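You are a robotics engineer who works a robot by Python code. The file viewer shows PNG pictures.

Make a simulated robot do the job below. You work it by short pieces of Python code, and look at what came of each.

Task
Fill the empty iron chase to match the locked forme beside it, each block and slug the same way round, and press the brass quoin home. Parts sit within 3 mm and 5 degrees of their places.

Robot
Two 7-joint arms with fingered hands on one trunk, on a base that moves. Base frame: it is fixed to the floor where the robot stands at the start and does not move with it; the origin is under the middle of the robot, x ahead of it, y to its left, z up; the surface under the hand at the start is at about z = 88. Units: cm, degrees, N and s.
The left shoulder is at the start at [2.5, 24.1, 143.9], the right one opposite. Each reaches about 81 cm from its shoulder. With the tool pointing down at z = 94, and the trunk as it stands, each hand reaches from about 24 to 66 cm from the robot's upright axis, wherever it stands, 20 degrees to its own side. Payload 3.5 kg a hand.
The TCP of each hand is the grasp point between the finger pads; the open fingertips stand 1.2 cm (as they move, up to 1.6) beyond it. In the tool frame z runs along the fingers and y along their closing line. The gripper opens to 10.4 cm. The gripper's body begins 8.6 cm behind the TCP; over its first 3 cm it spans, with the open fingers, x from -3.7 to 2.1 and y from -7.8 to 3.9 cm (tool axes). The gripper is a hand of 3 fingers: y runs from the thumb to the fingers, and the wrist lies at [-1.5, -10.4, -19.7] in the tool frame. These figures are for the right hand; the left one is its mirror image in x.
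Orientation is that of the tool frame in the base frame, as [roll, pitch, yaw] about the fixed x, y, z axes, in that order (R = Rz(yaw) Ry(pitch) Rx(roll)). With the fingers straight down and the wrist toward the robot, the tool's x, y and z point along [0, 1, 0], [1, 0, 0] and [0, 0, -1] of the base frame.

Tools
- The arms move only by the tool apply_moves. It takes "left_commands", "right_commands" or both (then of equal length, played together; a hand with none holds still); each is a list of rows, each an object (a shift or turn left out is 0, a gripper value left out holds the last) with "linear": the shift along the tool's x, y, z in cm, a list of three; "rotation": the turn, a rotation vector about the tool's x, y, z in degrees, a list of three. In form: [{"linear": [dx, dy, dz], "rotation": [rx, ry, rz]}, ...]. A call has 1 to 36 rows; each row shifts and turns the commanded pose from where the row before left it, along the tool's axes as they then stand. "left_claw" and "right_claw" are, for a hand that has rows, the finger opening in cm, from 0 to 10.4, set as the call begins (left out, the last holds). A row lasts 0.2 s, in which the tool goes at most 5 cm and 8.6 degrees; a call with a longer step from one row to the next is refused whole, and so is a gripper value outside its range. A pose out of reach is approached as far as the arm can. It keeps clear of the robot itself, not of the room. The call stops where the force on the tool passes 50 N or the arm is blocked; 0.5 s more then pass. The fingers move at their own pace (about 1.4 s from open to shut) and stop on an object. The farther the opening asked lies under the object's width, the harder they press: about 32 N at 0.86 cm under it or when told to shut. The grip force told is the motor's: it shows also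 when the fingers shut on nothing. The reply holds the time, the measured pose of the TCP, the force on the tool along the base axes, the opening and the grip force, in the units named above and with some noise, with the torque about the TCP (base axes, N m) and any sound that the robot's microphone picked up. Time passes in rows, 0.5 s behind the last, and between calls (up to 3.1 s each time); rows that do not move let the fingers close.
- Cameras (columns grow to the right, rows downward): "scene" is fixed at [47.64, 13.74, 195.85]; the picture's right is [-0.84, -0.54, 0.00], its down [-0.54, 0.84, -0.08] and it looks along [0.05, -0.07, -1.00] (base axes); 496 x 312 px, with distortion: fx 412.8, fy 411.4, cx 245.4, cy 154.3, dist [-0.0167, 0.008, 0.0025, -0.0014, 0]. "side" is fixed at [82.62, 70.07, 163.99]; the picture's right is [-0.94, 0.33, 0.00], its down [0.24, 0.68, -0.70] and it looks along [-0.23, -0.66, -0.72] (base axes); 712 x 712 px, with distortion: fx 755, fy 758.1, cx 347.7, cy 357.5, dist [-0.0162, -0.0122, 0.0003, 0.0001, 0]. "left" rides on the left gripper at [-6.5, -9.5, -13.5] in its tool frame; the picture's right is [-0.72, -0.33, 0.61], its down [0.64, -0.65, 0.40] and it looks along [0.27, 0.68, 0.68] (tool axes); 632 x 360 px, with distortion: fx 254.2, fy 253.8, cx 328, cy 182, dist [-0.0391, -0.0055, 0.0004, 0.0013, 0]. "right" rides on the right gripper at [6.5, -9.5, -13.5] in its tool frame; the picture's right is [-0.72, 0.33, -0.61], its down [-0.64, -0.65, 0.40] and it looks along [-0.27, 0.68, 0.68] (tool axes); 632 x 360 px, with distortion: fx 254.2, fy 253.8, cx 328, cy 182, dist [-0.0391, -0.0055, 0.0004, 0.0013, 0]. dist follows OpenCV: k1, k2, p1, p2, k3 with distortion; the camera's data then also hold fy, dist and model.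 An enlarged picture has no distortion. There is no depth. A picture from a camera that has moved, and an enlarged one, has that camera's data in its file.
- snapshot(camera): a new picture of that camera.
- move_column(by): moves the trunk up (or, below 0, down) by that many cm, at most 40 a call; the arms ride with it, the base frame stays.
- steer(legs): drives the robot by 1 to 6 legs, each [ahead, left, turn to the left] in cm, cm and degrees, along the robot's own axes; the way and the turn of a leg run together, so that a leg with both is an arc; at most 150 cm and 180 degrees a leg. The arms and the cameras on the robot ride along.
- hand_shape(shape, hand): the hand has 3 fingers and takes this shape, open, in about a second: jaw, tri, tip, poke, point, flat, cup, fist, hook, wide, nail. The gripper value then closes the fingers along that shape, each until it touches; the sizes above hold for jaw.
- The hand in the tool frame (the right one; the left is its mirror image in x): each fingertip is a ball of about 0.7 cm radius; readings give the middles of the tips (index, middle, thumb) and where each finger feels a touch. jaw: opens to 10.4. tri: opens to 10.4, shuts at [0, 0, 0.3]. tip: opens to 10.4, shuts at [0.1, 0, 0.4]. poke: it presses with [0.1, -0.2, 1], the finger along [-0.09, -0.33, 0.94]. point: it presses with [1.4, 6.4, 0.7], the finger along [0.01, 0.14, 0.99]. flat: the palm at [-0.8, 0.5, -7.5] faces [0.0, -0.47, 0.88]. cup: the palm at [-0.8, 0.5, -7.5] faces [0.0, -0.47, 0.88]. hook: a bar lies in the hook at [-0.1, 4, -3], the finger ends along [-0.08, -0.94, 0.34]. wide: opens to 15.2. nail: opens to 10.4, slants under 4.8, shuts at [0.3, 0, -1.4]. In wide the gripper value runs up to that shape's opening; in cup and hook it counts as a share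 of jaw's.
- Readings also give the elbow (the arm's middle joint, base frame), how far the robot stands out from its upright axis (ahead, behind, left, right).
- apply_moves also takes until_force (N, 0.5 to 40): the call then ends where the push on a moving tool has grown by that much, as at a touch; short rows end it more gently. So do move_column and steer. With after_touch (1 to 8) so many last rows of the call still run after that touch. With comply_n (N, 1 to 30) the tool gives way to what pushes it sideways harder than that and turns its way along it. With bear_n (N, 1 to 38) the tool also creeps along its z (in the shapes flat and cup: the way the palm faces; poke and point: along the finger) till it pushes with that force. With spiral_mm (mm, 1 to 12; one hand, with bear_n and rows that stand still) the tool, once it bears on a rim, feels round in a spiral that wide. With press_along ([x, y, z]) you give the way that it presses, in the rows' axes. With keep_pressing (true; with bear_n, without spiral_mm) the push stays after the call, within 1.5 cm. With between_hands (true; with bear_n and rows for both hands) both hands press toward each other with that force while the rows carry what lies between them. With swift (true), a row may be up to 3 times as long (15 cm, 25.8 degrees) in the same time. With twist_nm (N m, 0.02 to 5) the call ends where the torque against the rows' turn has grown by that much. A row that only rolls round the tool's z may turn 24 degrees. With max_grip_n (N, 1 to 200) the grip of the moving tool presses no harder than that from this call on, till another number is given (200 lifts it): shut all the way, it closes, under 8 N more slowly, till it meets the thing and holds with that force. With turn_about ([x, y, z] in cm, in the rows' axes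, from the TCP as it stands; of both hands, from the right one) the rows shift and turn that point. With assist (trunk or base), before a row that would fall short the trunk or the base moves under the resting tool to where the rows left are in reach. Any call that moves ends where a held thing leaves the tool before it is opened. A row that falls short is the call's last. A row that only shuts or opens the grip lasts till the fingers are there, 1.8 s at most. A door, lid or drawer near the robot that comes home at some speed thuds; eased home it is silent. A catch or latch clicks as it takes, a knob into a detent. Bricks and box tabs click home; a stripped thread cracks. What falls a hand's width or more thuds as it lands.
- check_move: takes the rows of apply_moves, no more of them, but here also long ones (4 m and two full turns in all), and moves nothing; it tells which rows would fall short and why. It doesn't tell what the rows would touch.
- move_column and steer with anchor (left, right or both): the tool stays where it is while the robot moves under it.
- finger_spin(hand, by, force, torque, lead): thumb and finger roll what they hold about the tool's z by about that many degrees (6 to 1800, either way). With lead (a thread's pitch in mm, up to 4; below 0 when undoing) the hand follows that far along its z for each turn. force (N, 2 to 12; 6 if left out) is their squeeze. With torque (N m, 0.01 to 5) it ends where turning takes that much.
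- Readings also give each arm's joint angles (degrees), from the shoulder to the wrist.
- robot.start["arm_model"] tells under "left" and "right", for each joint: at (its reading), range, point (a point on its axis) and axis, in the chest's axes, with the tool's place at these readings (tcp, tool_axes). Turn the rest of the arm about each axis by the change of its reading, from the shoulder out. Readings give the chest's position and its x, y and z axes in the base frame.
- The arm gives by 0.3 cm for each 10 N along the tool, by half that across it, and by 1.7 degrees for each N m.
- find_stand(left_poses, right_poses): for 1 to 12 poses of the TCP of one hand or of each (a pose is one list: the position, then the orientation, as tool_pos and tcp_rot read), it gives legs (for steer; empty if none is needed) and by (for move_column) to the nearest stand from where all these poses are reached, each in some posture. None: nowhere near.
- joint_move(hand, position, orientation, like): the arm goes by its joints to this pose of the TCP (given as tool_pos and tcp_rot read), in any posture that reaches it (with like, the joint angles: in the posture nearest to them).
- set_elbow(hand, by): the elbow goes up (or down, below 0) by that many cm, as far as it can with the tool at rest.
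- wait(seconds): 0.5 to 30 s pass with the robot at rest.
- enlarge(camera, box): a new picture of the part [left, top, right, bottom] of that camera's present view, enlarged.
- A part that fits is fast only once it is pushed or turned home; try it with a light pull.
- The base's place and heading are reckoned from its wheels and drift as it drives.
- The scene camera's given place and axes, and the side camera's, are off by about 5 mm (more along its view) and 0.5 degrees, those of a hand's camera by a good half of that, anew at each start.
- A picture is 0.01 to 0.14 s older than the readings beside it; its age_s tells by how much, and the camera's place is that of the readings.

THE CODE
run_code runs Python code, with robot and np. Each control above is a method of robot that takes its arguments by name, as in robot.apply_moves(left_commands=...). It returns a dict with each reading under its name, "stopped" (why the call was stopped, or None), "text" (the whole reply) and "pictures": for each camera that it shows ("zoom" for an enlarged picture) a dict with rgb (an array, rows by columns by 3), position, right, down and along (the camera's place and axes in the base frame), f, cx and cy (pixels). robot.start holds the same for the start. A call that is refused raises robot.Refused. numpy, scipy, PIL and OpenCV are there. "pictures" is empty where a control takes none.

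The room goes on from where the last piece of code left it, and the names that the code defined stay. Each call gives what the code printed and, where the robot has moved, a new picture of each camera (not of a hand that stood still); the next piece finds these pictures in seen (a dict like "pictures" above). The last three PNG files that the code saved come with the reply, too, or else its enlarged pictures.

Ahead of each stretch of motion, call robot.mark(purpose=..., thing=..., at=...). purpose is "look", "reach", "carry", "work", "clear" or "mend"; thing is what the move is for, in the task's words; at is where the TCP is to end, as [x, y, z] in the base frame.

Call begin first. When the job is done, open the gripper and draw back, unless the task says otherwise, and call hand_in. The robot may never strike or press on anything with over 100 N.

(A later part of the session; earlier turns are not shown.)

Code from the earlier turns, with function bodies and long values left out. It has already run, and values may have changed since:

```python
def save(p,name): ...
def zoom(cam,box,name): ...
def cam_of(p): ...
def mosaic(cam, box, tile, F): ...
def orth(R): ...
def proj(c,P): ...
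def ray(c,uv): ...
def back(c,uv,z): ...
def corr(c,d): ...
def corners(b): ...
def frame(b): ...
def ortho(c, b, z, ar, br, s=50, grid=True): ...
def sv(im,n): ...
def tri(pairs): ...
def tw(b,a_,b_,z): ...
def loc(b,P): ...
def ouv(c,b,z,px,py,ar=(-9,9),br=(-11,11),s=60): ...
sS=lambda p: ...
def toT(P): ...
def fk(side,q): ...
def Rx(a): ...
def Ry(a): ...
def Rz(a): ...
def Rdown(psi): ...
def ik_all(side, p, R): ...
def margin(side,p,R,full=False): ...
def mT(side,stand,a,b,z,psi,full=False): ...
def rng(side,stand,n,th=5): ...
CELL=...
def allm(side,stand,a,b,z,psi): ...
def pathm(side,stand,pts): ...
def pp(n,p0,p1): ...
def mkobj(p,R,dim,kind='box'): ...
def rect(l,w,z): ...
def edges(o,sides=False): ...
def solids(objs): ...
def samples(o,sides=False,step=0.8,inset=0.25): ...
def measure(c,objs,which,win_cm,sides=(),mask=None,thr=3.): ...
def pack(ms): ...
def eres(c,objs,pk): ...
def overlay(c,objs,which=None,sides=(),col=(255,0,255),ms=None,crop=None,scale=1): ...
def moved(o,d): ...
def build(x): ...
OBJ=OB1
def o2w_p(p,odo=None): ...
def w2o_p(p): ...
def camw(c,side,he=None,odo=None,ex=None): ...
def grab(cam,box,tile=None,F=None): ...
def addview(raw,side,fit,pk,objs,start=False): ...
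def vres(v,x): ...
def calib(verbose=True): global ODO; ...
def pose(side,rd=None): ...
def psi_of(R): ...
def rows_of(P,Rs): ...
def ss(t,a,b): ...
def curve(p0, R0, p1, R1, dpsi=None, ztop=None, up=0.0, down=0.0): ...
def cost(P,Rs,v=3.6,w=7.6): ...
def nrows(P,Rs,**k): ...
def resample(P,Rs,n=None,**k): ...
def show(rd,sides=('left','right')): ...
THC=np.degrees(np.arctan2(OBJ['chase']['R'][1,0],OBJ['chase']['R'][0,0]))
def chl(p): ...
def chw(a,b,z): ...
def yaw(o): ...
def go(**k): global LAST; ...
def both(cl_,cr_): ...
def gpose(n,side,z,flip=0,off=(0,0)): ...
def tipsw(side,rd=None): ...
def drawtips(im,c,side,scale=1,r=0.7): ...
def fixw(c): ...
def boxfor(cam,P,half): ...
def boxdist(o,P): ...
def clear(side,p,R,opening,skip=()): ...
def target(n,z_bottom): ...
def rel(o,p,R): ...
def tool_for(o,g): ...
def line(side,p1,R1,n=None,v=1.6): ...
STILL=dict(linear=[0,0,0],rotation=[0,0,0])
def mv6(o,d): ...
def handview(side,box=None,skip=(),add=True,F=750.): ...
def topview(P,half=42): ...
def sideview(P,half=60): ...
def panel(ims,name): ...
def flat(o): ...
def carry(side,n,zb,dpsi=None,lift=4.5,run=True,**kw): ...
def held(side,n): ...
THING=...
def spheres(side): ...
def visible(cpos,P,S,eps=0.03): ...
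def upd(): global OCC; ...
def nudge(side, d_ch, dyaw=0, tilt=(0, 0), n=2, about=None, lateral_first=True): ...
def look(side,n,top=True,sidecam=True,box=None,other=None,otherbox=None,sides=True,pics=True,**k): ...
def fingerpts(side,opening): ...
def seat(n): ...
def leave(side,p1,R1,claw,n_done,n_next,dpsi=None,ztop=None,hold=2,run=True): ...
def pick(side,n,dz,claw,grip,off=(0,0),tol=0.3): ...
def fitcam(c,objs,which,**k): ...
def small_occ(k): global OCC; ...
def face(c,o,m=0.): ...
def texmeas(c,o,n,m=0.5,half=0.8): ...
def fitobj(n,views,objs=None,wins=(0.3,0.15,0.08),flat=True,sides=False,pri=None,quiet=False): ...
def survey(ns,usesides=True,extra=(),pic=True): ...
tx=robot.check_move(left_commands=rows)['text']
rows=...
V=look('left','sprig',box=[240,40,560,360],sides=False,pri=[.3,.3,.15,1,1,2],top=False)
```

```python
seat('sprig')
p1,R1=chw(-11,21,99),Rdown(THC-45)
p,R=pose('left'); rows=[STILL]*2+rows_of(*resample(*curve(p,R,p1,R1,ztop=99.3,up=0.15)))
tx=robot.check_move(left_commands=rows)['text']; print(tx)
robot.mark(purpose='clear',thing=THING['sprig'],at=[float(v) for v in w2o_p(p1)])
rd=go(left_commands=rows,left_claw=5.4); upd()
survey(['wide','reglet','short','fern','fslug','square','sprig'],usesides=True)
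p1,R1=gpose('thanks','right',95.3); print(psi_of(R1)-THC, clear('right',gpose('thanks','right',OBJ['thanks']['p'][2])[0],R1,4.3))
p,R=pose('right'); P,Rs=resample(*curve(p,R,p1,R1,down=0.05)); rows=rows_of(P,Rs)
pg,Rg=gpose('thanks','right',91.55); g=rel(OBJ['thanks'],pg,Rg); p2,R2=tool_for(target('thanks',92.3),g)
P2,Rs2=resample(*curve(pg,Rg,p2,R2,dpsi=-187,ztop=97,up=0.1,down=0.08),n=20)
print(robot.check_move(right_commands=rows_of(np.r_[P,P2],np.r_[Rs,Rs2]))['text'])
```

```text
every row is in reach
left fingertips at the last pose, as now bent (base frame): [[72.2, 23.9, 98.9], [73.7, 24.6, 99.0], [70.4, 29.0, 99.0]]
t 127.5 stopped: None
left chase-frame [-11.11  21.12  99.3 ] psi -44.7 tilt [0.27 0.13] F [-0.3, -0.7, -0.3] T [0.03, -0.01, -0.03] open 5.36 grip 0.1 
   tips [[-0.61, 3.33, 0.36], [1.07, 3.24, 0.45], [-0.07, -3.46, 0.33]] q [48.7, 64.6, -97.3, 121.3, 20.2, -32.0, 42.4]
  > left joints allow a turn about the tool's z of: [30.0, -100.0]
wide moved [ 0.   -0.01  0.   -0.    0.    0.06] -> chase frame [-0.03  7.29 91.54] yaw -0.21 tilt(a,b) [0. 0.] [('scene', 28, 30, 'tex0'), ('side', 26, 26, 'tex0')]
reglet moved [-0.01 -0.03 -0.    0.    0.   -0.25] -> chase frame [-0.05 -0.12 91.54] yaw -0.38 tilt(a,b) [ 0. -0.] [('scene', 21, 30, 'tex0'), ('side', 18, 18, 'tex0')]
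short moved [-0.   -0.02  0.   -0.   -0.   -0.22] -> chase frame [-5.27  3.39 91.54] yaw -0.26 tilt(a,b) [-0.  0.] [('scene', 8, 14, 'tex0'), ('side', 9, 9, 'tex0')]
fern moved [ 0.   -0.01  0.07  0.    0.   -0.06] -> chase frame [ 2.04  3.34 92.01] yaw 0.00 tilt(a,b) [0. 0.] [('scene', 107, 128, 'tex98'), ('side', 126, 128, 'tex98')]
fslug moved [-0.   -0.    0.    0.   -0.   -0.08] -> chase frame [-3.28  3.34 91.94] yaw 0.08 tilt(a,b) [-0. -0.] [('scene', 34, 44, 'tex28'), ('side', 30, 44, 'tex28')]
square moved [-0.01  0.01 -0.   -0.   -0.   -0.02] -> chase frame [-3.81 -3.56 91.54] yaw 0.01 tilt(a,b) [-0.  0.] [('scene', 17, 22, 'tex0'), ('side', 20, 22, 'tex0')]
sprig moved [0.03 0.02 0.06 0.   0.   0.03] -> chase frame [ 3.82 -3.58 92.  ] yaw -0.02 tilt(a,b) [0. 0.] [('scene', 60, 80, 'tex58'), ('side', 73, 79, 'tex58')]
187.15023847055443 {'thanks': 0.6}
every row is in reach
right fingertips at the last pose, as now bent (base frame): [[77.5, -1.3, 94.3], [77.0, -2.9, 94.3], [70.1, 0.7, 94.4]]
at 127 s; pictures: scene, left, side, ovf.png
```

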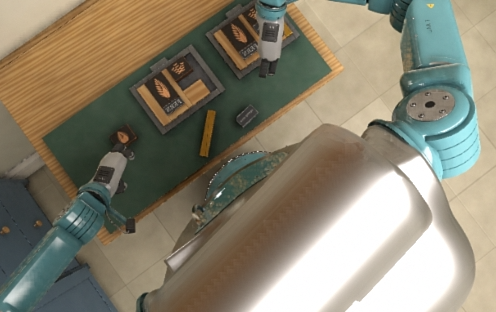

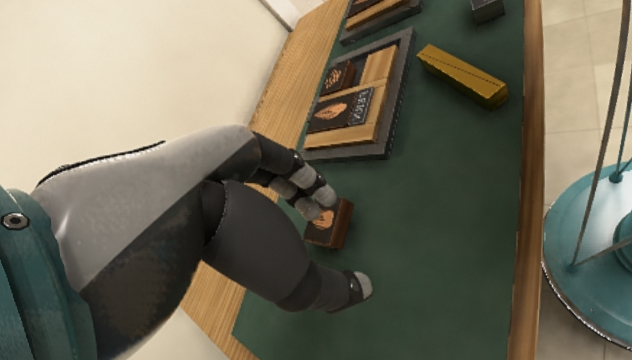

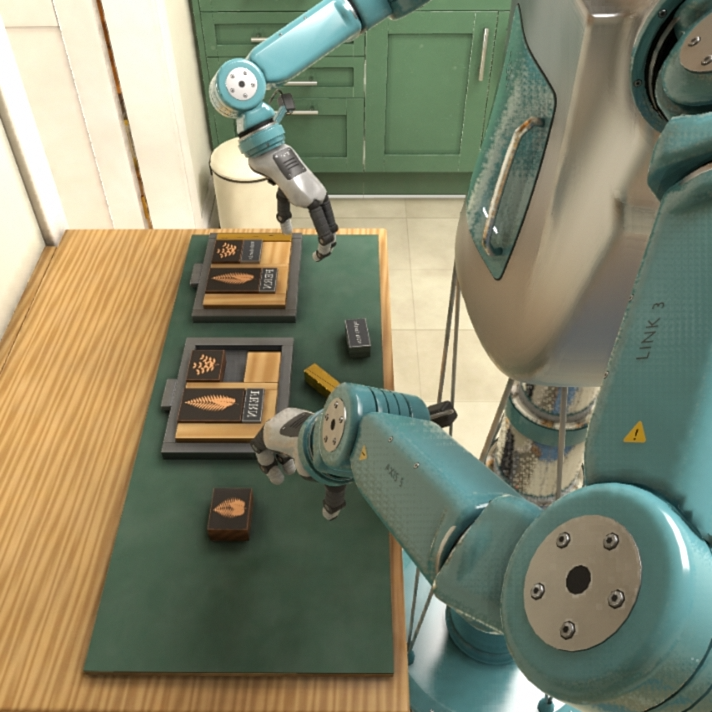

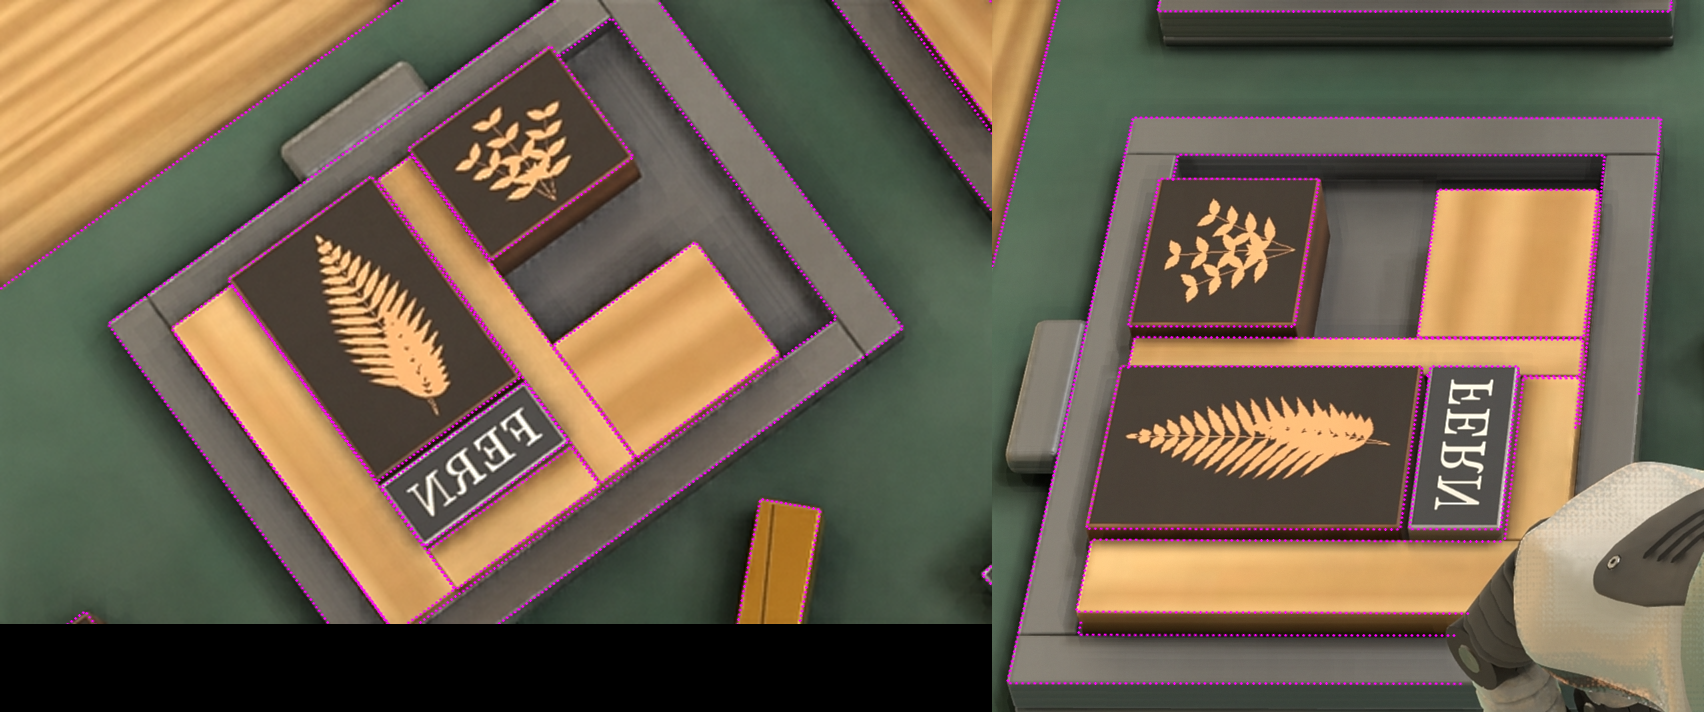

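```python
robot.mark(purpose='reach',thing=THING['thanks'],at=[float(v) for v in w2o_p(pg)])
rd=go(right_commands=rows,right_claw=4.3); upd(); print('err',pose('right')[0]-p1)
if rd['stopped'] is None:
    ok=pick('right','thanks',0.08,4.3,20,tol=0.45)
    if ok: V=look('right','thanks',top=True,pri=[.3,.3,.1,1,1,5],box=[60,100,392,360])
```

```text
t 130.1 stopped: None
right chase-frame [-16.53 -10.6   95.23] psi 187.4 tilt [ 0.08 -0.12] F [-0.2, 0.5, -0.3] T [0.0, -0.02, -0.03] open 4.26 grip 0.0 
   tips [[0.63, 2.88, 0.46], [-1.05, 2.83, 0.43], [-0.03, -2.92, 0.33]] q [47.1, 21.6, -86.2, 85.5, 81.4, -94.7, -122.2]
  > right joints allow a turn about the tool's z of: [210.0, -120.0]
err [-0.15 -0.2  -0.07]
room {'thanks': 0.6}
t 132.2 stopped: None
right chase-frame [-16.55 -10.27  91.51] psi 187.3 tilt [-0.02 -0.1 ] F [0.3, -0.2, 0.2] T [0.0, -0.01, -0.01] open 4.26 grip 0.2 
   tips [[0.63, 2.88, 0.46], [-1.05, 2.83, 0.43], [-0.03, -2.92, 0.33]] q [44.6, 18.3, -87.4, 76.9, 79.0, -91.3, -127.0]
  > right joints allow a turn about the tool's z of: [200.0, -110.0]
err [-0.06  0.12 -0.11]
t 133.8 stopped: None
right chase-frame [-16.52 -10.26  91.49] psi 187.3 tilt [-0.02 -0.1 ] F [-0.1, -1.1, 0.5] T [0.04, -0.03, -0.03] open 2.34 grip 19.8 
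   tips [[0.61, 1.81, 0.36], [-1.11, 1.81, 0.4], [-0.02, -2.03, 0.31]] q [44.6, 18.2, -87.4, 76.8, 79.0, -91.2, -127.0]
  > left_mean force: [0.03, 0.12, -0.23]
  > right_mean force: [-0.44, 0.0, 0.15]
  > right_touch: [[0.68, 1.39, 0.35], [-1.06, 1.43, 0.39], [0.01, -1.62, 0.31]]
  > right joints allow a turn about the tool's z of: [200.0, -110.0]
right 6 (847, 1096, 3)
right fit [-0.08 -0.08 -0.    0.21 -0.14 -0.07] 16 med 0.007 inl 0.94
thanks moved [ 0.01 -0.01  0.06  0.18  0.16 -0.75] -> chase frame [-16.47 -10.17  91.6 ] yaw -173.60 tilt(a,b) [ 0.21 -0.12] [('right', 42, 44, 'tex28'), ('scene', 9, 12, 'tex0'), ('side', 55, 62, 'tex42')]
in hand [-0.09 -0.06 -0.11]
at 134 s; pictures: scene, right, side, ovl.png, ovf.png
```

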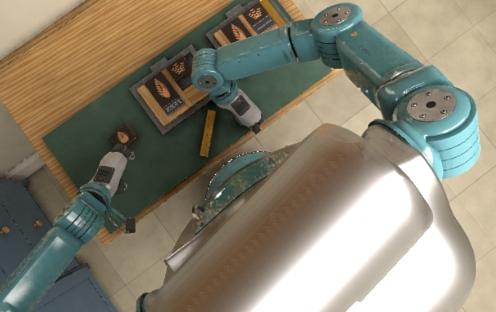

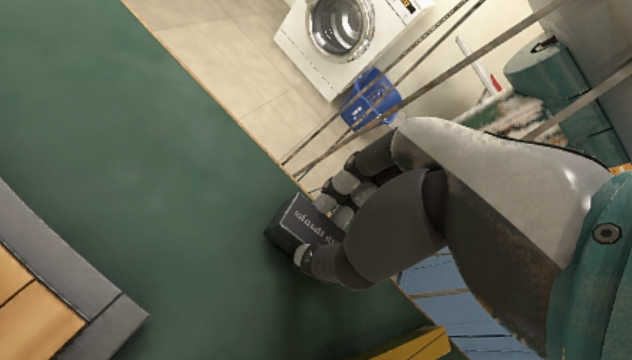

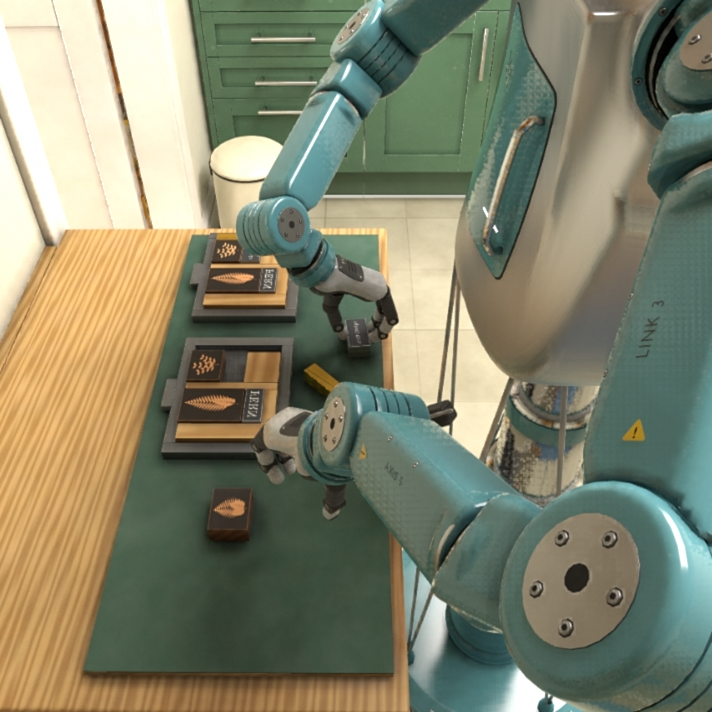

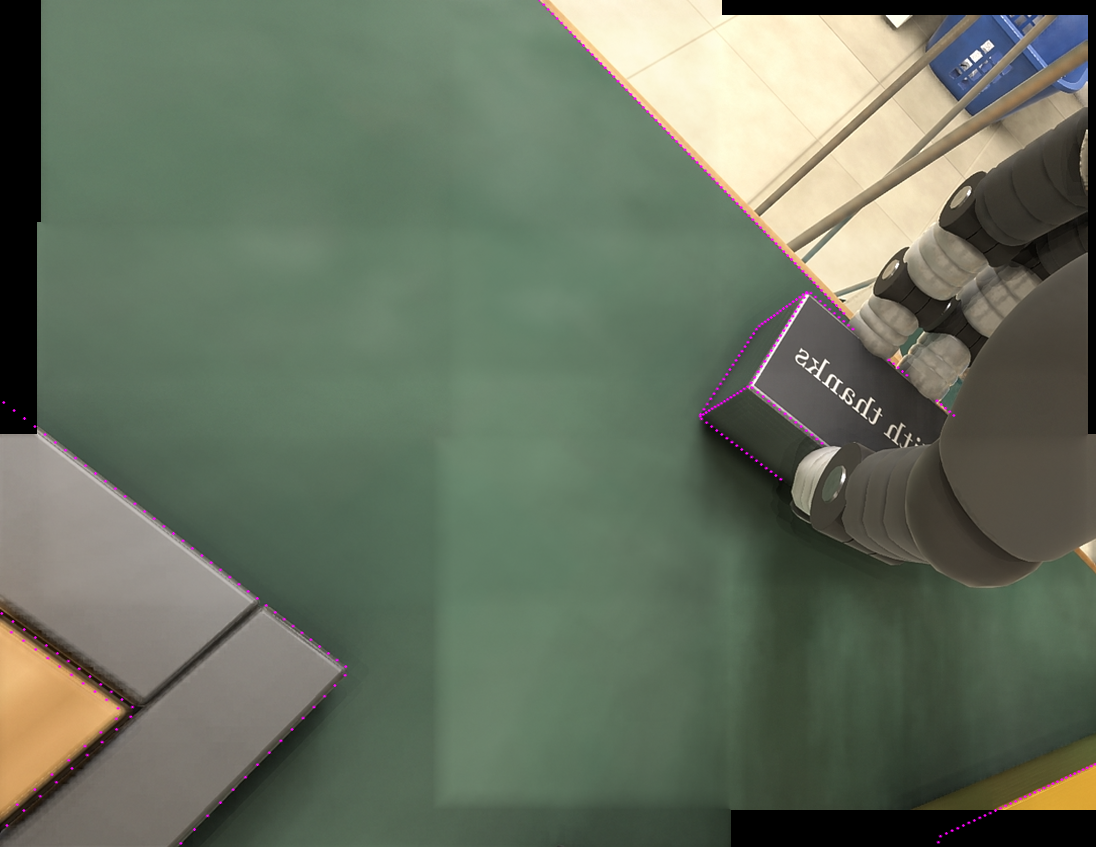

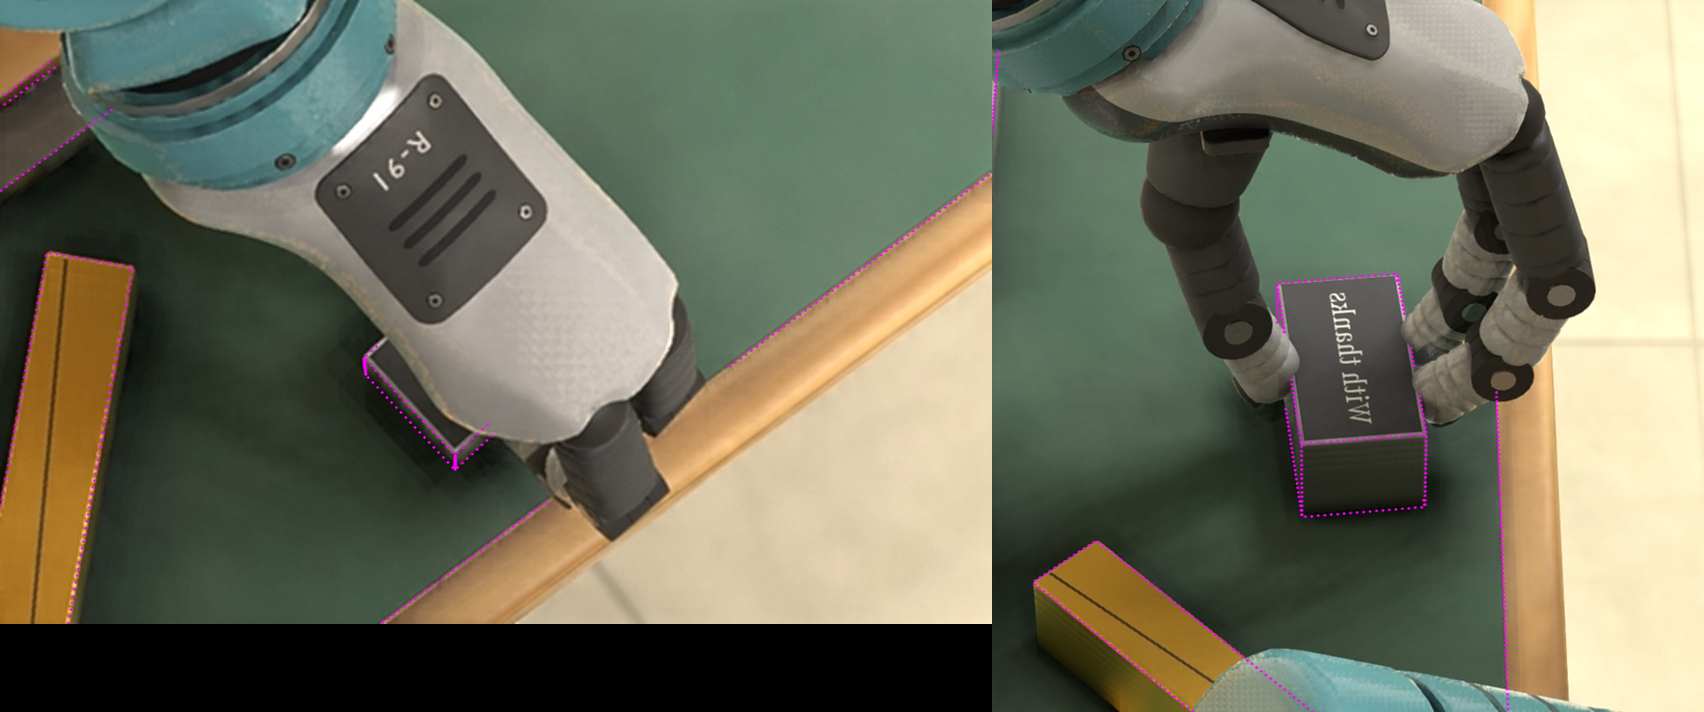

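```python
CELL['thanks']=(0,-3.85)
rows,p2=carry('right','thanks',92.25,dpsi=-186,lift=5.2,run=False); tx=robot.check_move(right_commands=rows)['text']; print(len(rows),tx)
if tx.startswith('every row'):
    rd=carry('right','thanks',92.25,dpsi=-186,lift=5.2)
    V=look('right','thanks',box=[60,40,392,360])
```

```text
32 every row is in reach
right fingertips at the last pose, as now bent (base frame): [[75.9, -0.8, 94.4], [75.3, -2.5, 94.3], [72.0, -0.2, 94.4]]
t 140.6 stopped: None
right chase-frame [ 0.13 -3.81 94.61] psi 0.8 tilt [-0.  0.] F [0.1, -1.1, -2.8] T [-0.02, 0.02, 0.02] open 2.24 grip 19.8 
   tips [[0.5, 1.85, 0.36], [-1.11, 1.81, 0.4], [-0.02, -2.03, 0.31]] q [13.6, 6.8, -44.4, 90.1, -12.8, -68.1, 47.9]
  > right_touch: [[0.6, 1.43, 0.44], [-1.12, 1.35, 0.43], [-0.02, -1.54, 0.21]]
  > right joints allow a turn about the tool's z of: [20.0, -130.0]
err [ 0.04 -0.07  0.07]
right 6 (1044, 1096, 3)
right fit [-0.02  0.02  0.02  0.17 -0.07  0.03] 237 med 0.016 inl 0.83
thanks moved [-0.04  0.06 -0.14  0.86 -0.38 -0.07] -> chase frame [ 0.   -3.86 94.58] yaw -0.18 tilt(a,b) [-0.26 -0.7 ] [('right', 41, 44, 'tex30'), ('scene', 7, 12, 'tex0'), ('side', 60, 64, 'tex42')]
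in hand [-0.05 -0.12  0.03]
at 141 s; pictures: scene, right, side, ovl.png, ovf.png
```

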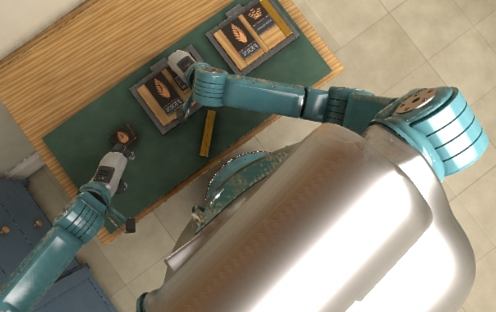

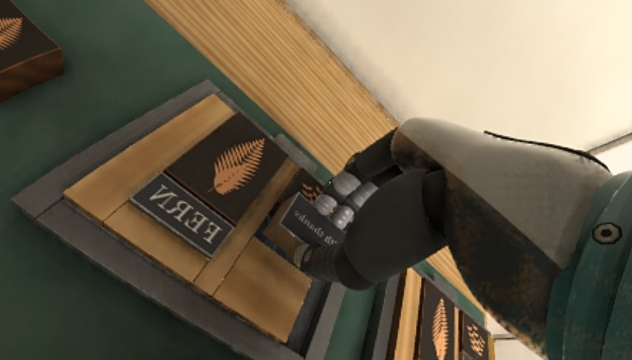

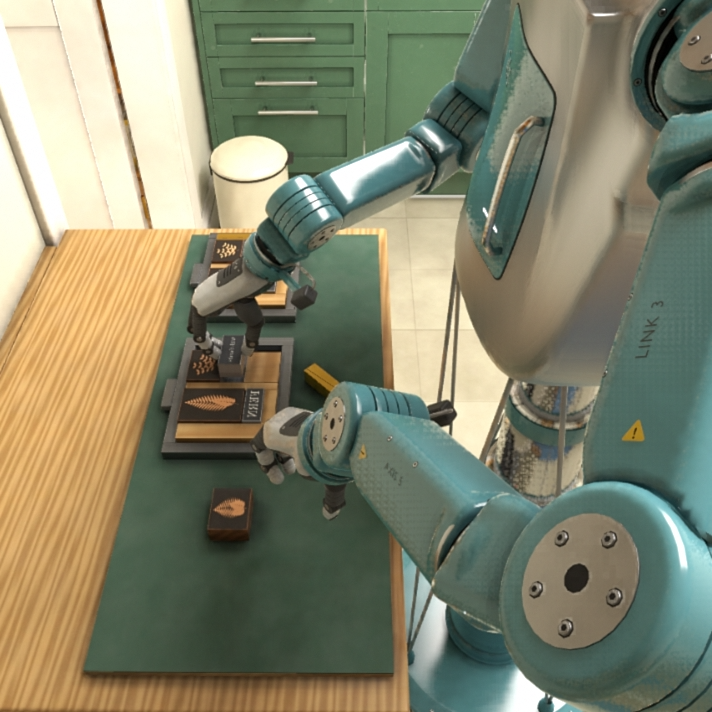

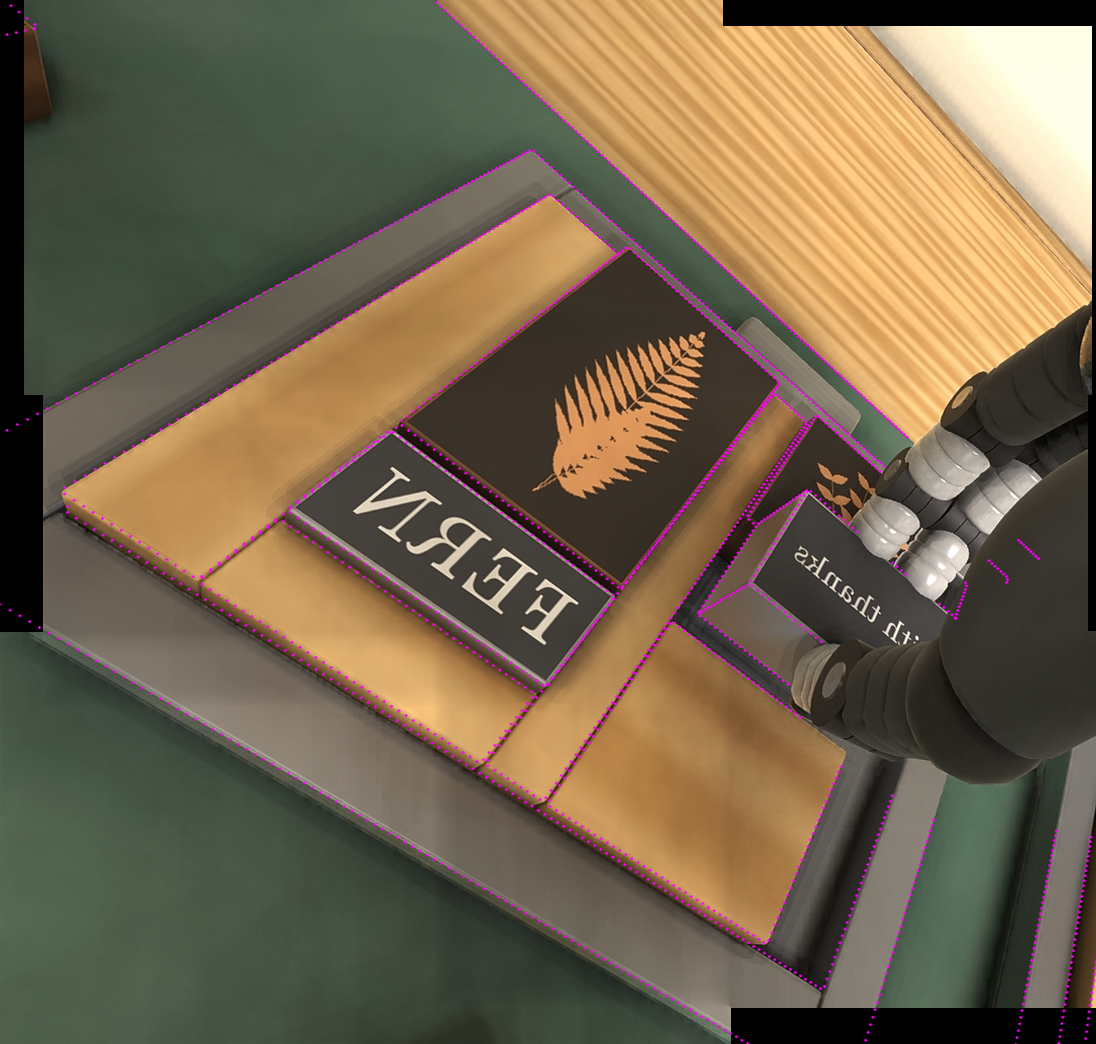

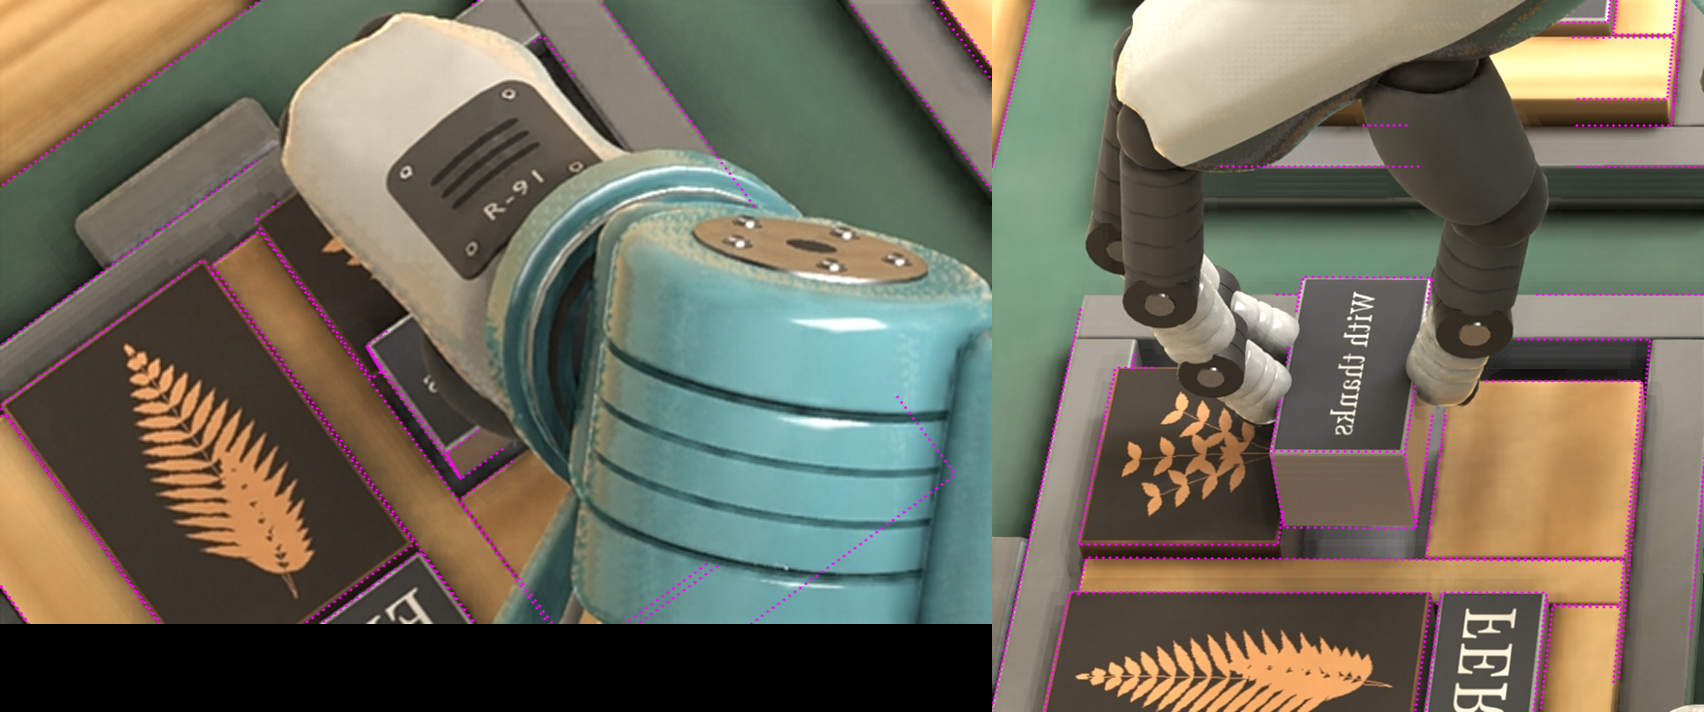

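```python
rows=nudge('right',[0.0,0.05,-1.25],n=5)+nudge('right',[0,0.26,-0.1],n=2,lateral_first=False)+nudge('right',[0,0,-0.35],n=3)
rd=go(right_commands=rows,until_force=3); held('right','thanks'); print('predicted',chl(OBJ['thanks']['p']))
V=look('right','thanks',box=[60,100,392,360],sides=False,pri=[.3,.3,.15,1,1,2])
```

```text
t 143.6 stopped: stopped in row 10 (right hand): the force on the tool changed by as much as was asked; the commanded pose now lies on the row's line, as far along as the tool got
right chase-frame [ 0.09 -3.46 93.02] psi 0.8 tilt [-0.  0.] F [-0.2, -0.7, -1.9] T [0.0, 0.0, -0.01] open 2.24 grip 20.2 
   tips [[0.5, 1.85, 0.36], [-1.11, 1.81, 0.4], [-0.02, -2.03, 0.31]] q [13.5, 5.9, -44.7, 86.6, -13.8, -65.3, 48.9]
  > right_touch: [[0.66, 1.49, 0.44], [-0.99, 1.37, 0.44], [-0.03, -1.64, 0.38]]
  > right joints allow a turn about the tool's z of: [20.0, -130.0]
  > stopped in row 10 (right hand): the force on the tool changed by as much as was asked; the commanded pose now lies on the row's line, as far along as the tool got
predicted [-0.03 -3.51 92.99]
right 6 (847, 1096, 3)
right fit [ 0.15 -0.01 -0.01 -0.07  0.07 -0.01] 201 med 0.019 inl 0.92
thanks moved [-0.01 -0.11  0.06 -0.08  0.72  0.09] -> chase frame [ 0.   -3.61 93.05] yaw -0.08 tilt(a,b) [ 0.39 -0.38] [('right', 34, 36, 'tex30'), ('scene', 3, 4, 'tex0'), ('side', 48, 52, 'tex42')]
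in hand [-0.15 -0.09 -0.03]
at 144 s; pictures: scene, right, side, ovl.png, ovf.png
```

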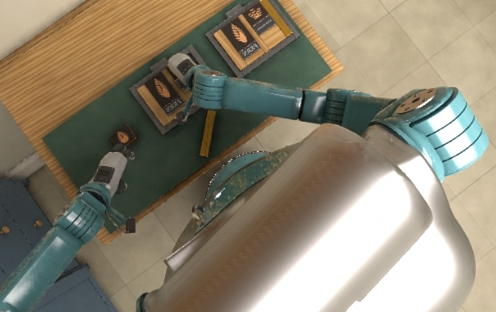

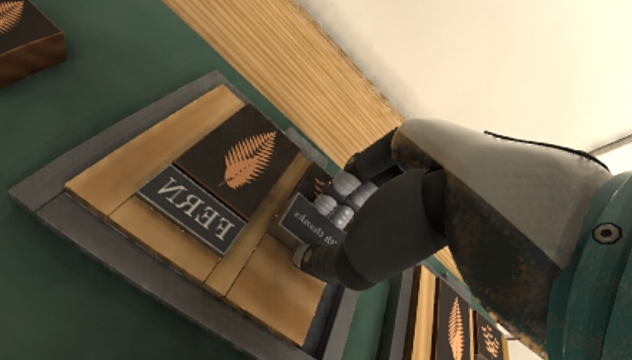

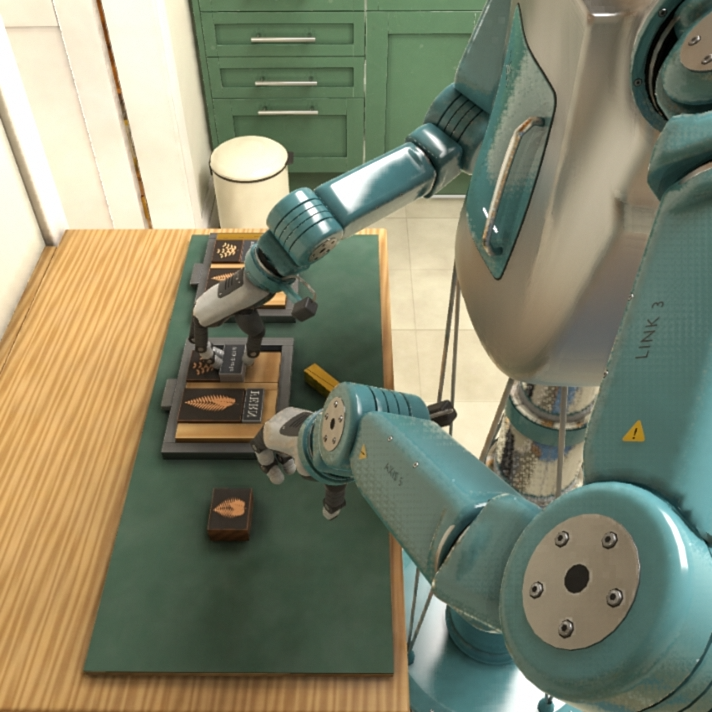

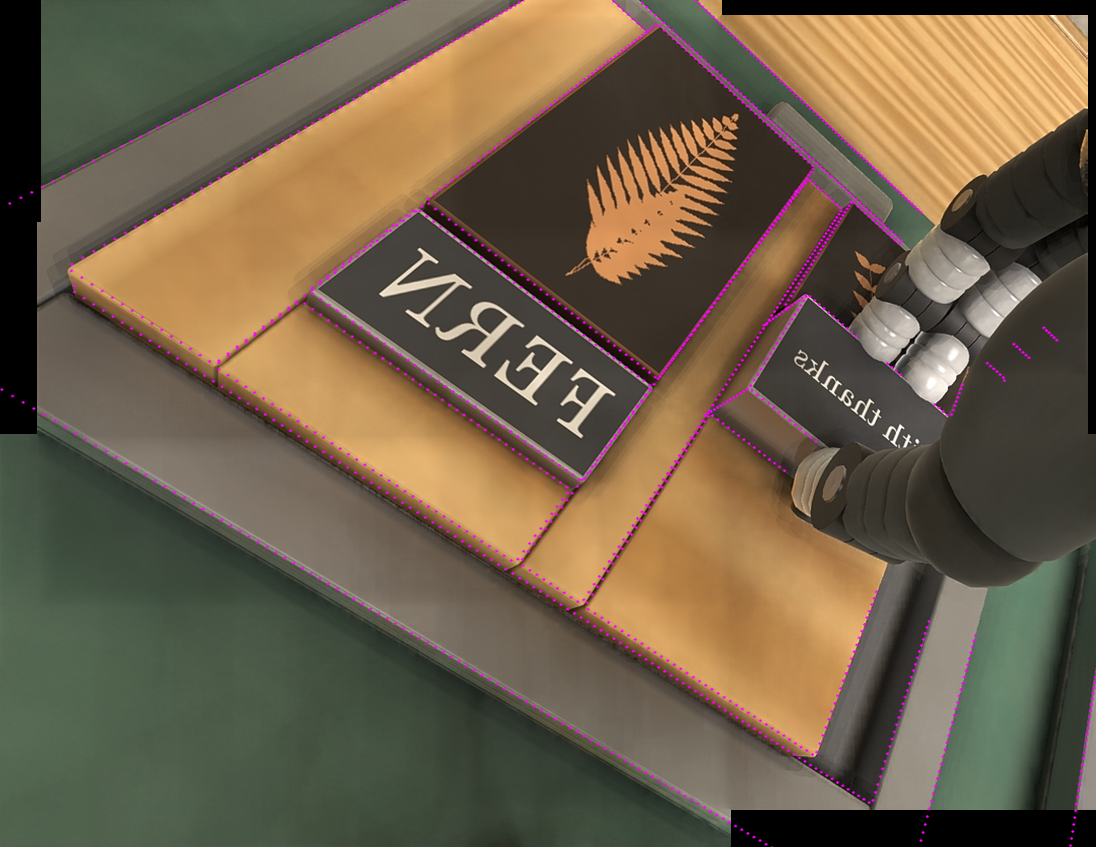

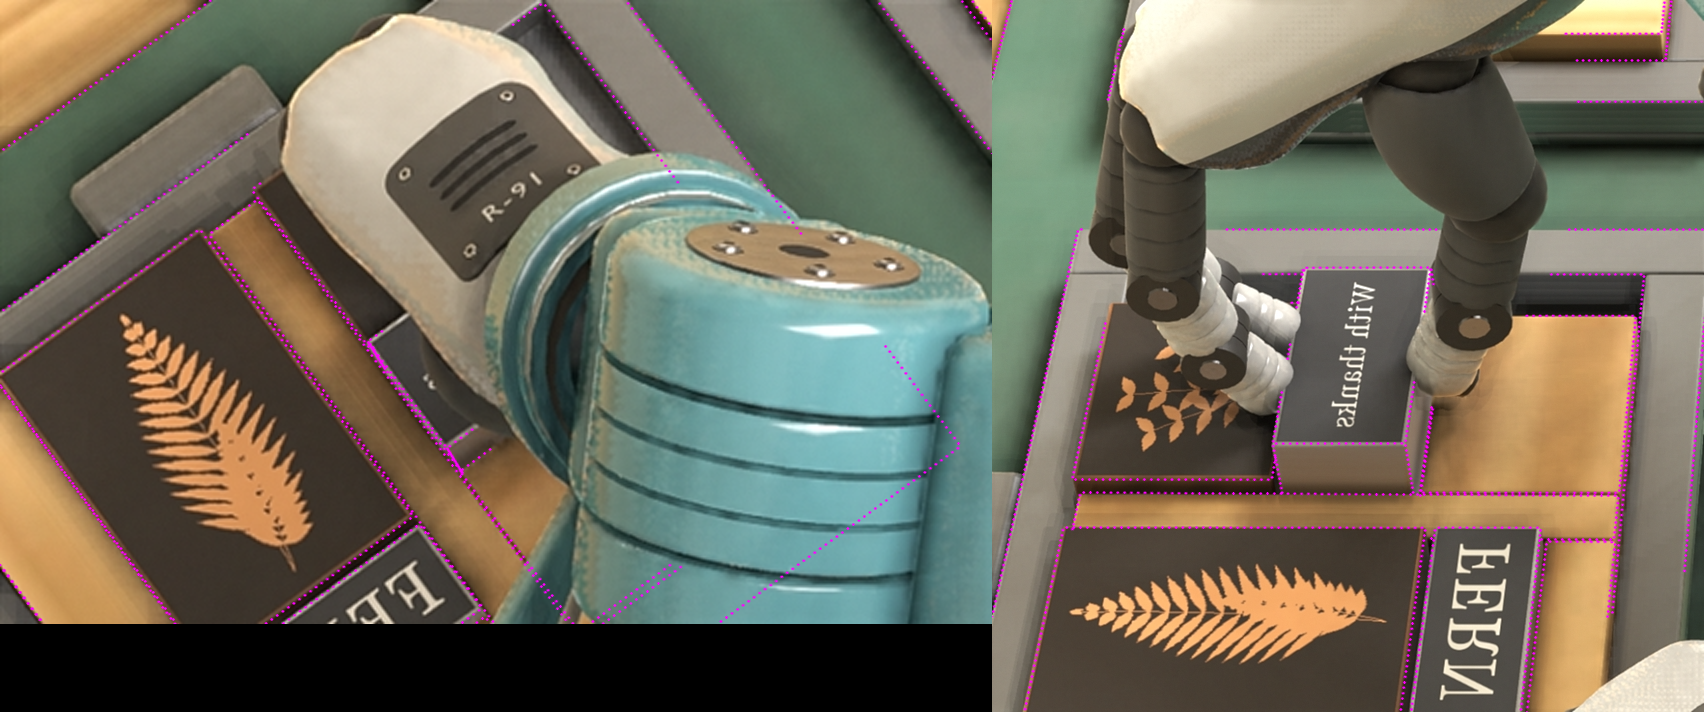

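```python
robot.mark(purpose='clear',thing=THING['thanks'],at=[float(v) for v in w2o_p(chw(-8,-28,103))])
rd=go(right_commands=[STILL],right_claw=3.7); upd(); seat('thanks')
s_=sideview(OBJ['thanks']['p']); cr=handview('right',[60,100,392,360],skip=('thanks',),add=False)
o=fitobj('thanks',[s_,cr],flat=False,pri=[.3,.3,.2,1,1,2]); OBJ['thanks']=o
panel([overlay(s_,OBJ),overlay(cr,OBJ)],'ovf.png')
```

```text
t 144.7 stopped: None
right chase-frame [ 0.1  -3.46 93.03] psi 0.8 tilt [-0.  0.] F [-0.9, 0.3, 0.1] T [-0.01, 0.01, 0.03] open 3.69 grip 0.2 
   tips [[0.59, 2.52, 0.4], [-1.13, 2.58, 0.31], [-0.04, -2.7, 0.27]] q [13.5, 5.9, -44.6, 86.6, -13.8, -65.3, 48.9]
  > left_mean force: [0.14, -0.05, 0.02]
  > right_mean force: [-0.29, 0.26, -0.41]
  > right joints allow a turn about the tool's z of: [20.0, -130.0]
right 6 (847, 1096, 3)
right fit [ 0.18 -0.01 -0.01 -0.03  0.11 -0.05] 208 med 0.024 inl 0.89
thanks moved [-0.09 -0.02  0.02  0.61  0.02 -0.29] -> chase frame [-0.07 -3.67 91.96] yaw -0.37 tilt(a,b) [ 0.23 -0.56] [('side', 55, 57, 'tex42'), ('right', 38, 41, 'tex32')]
at 145 s; pictures: scene, right, side, ovf.png
```

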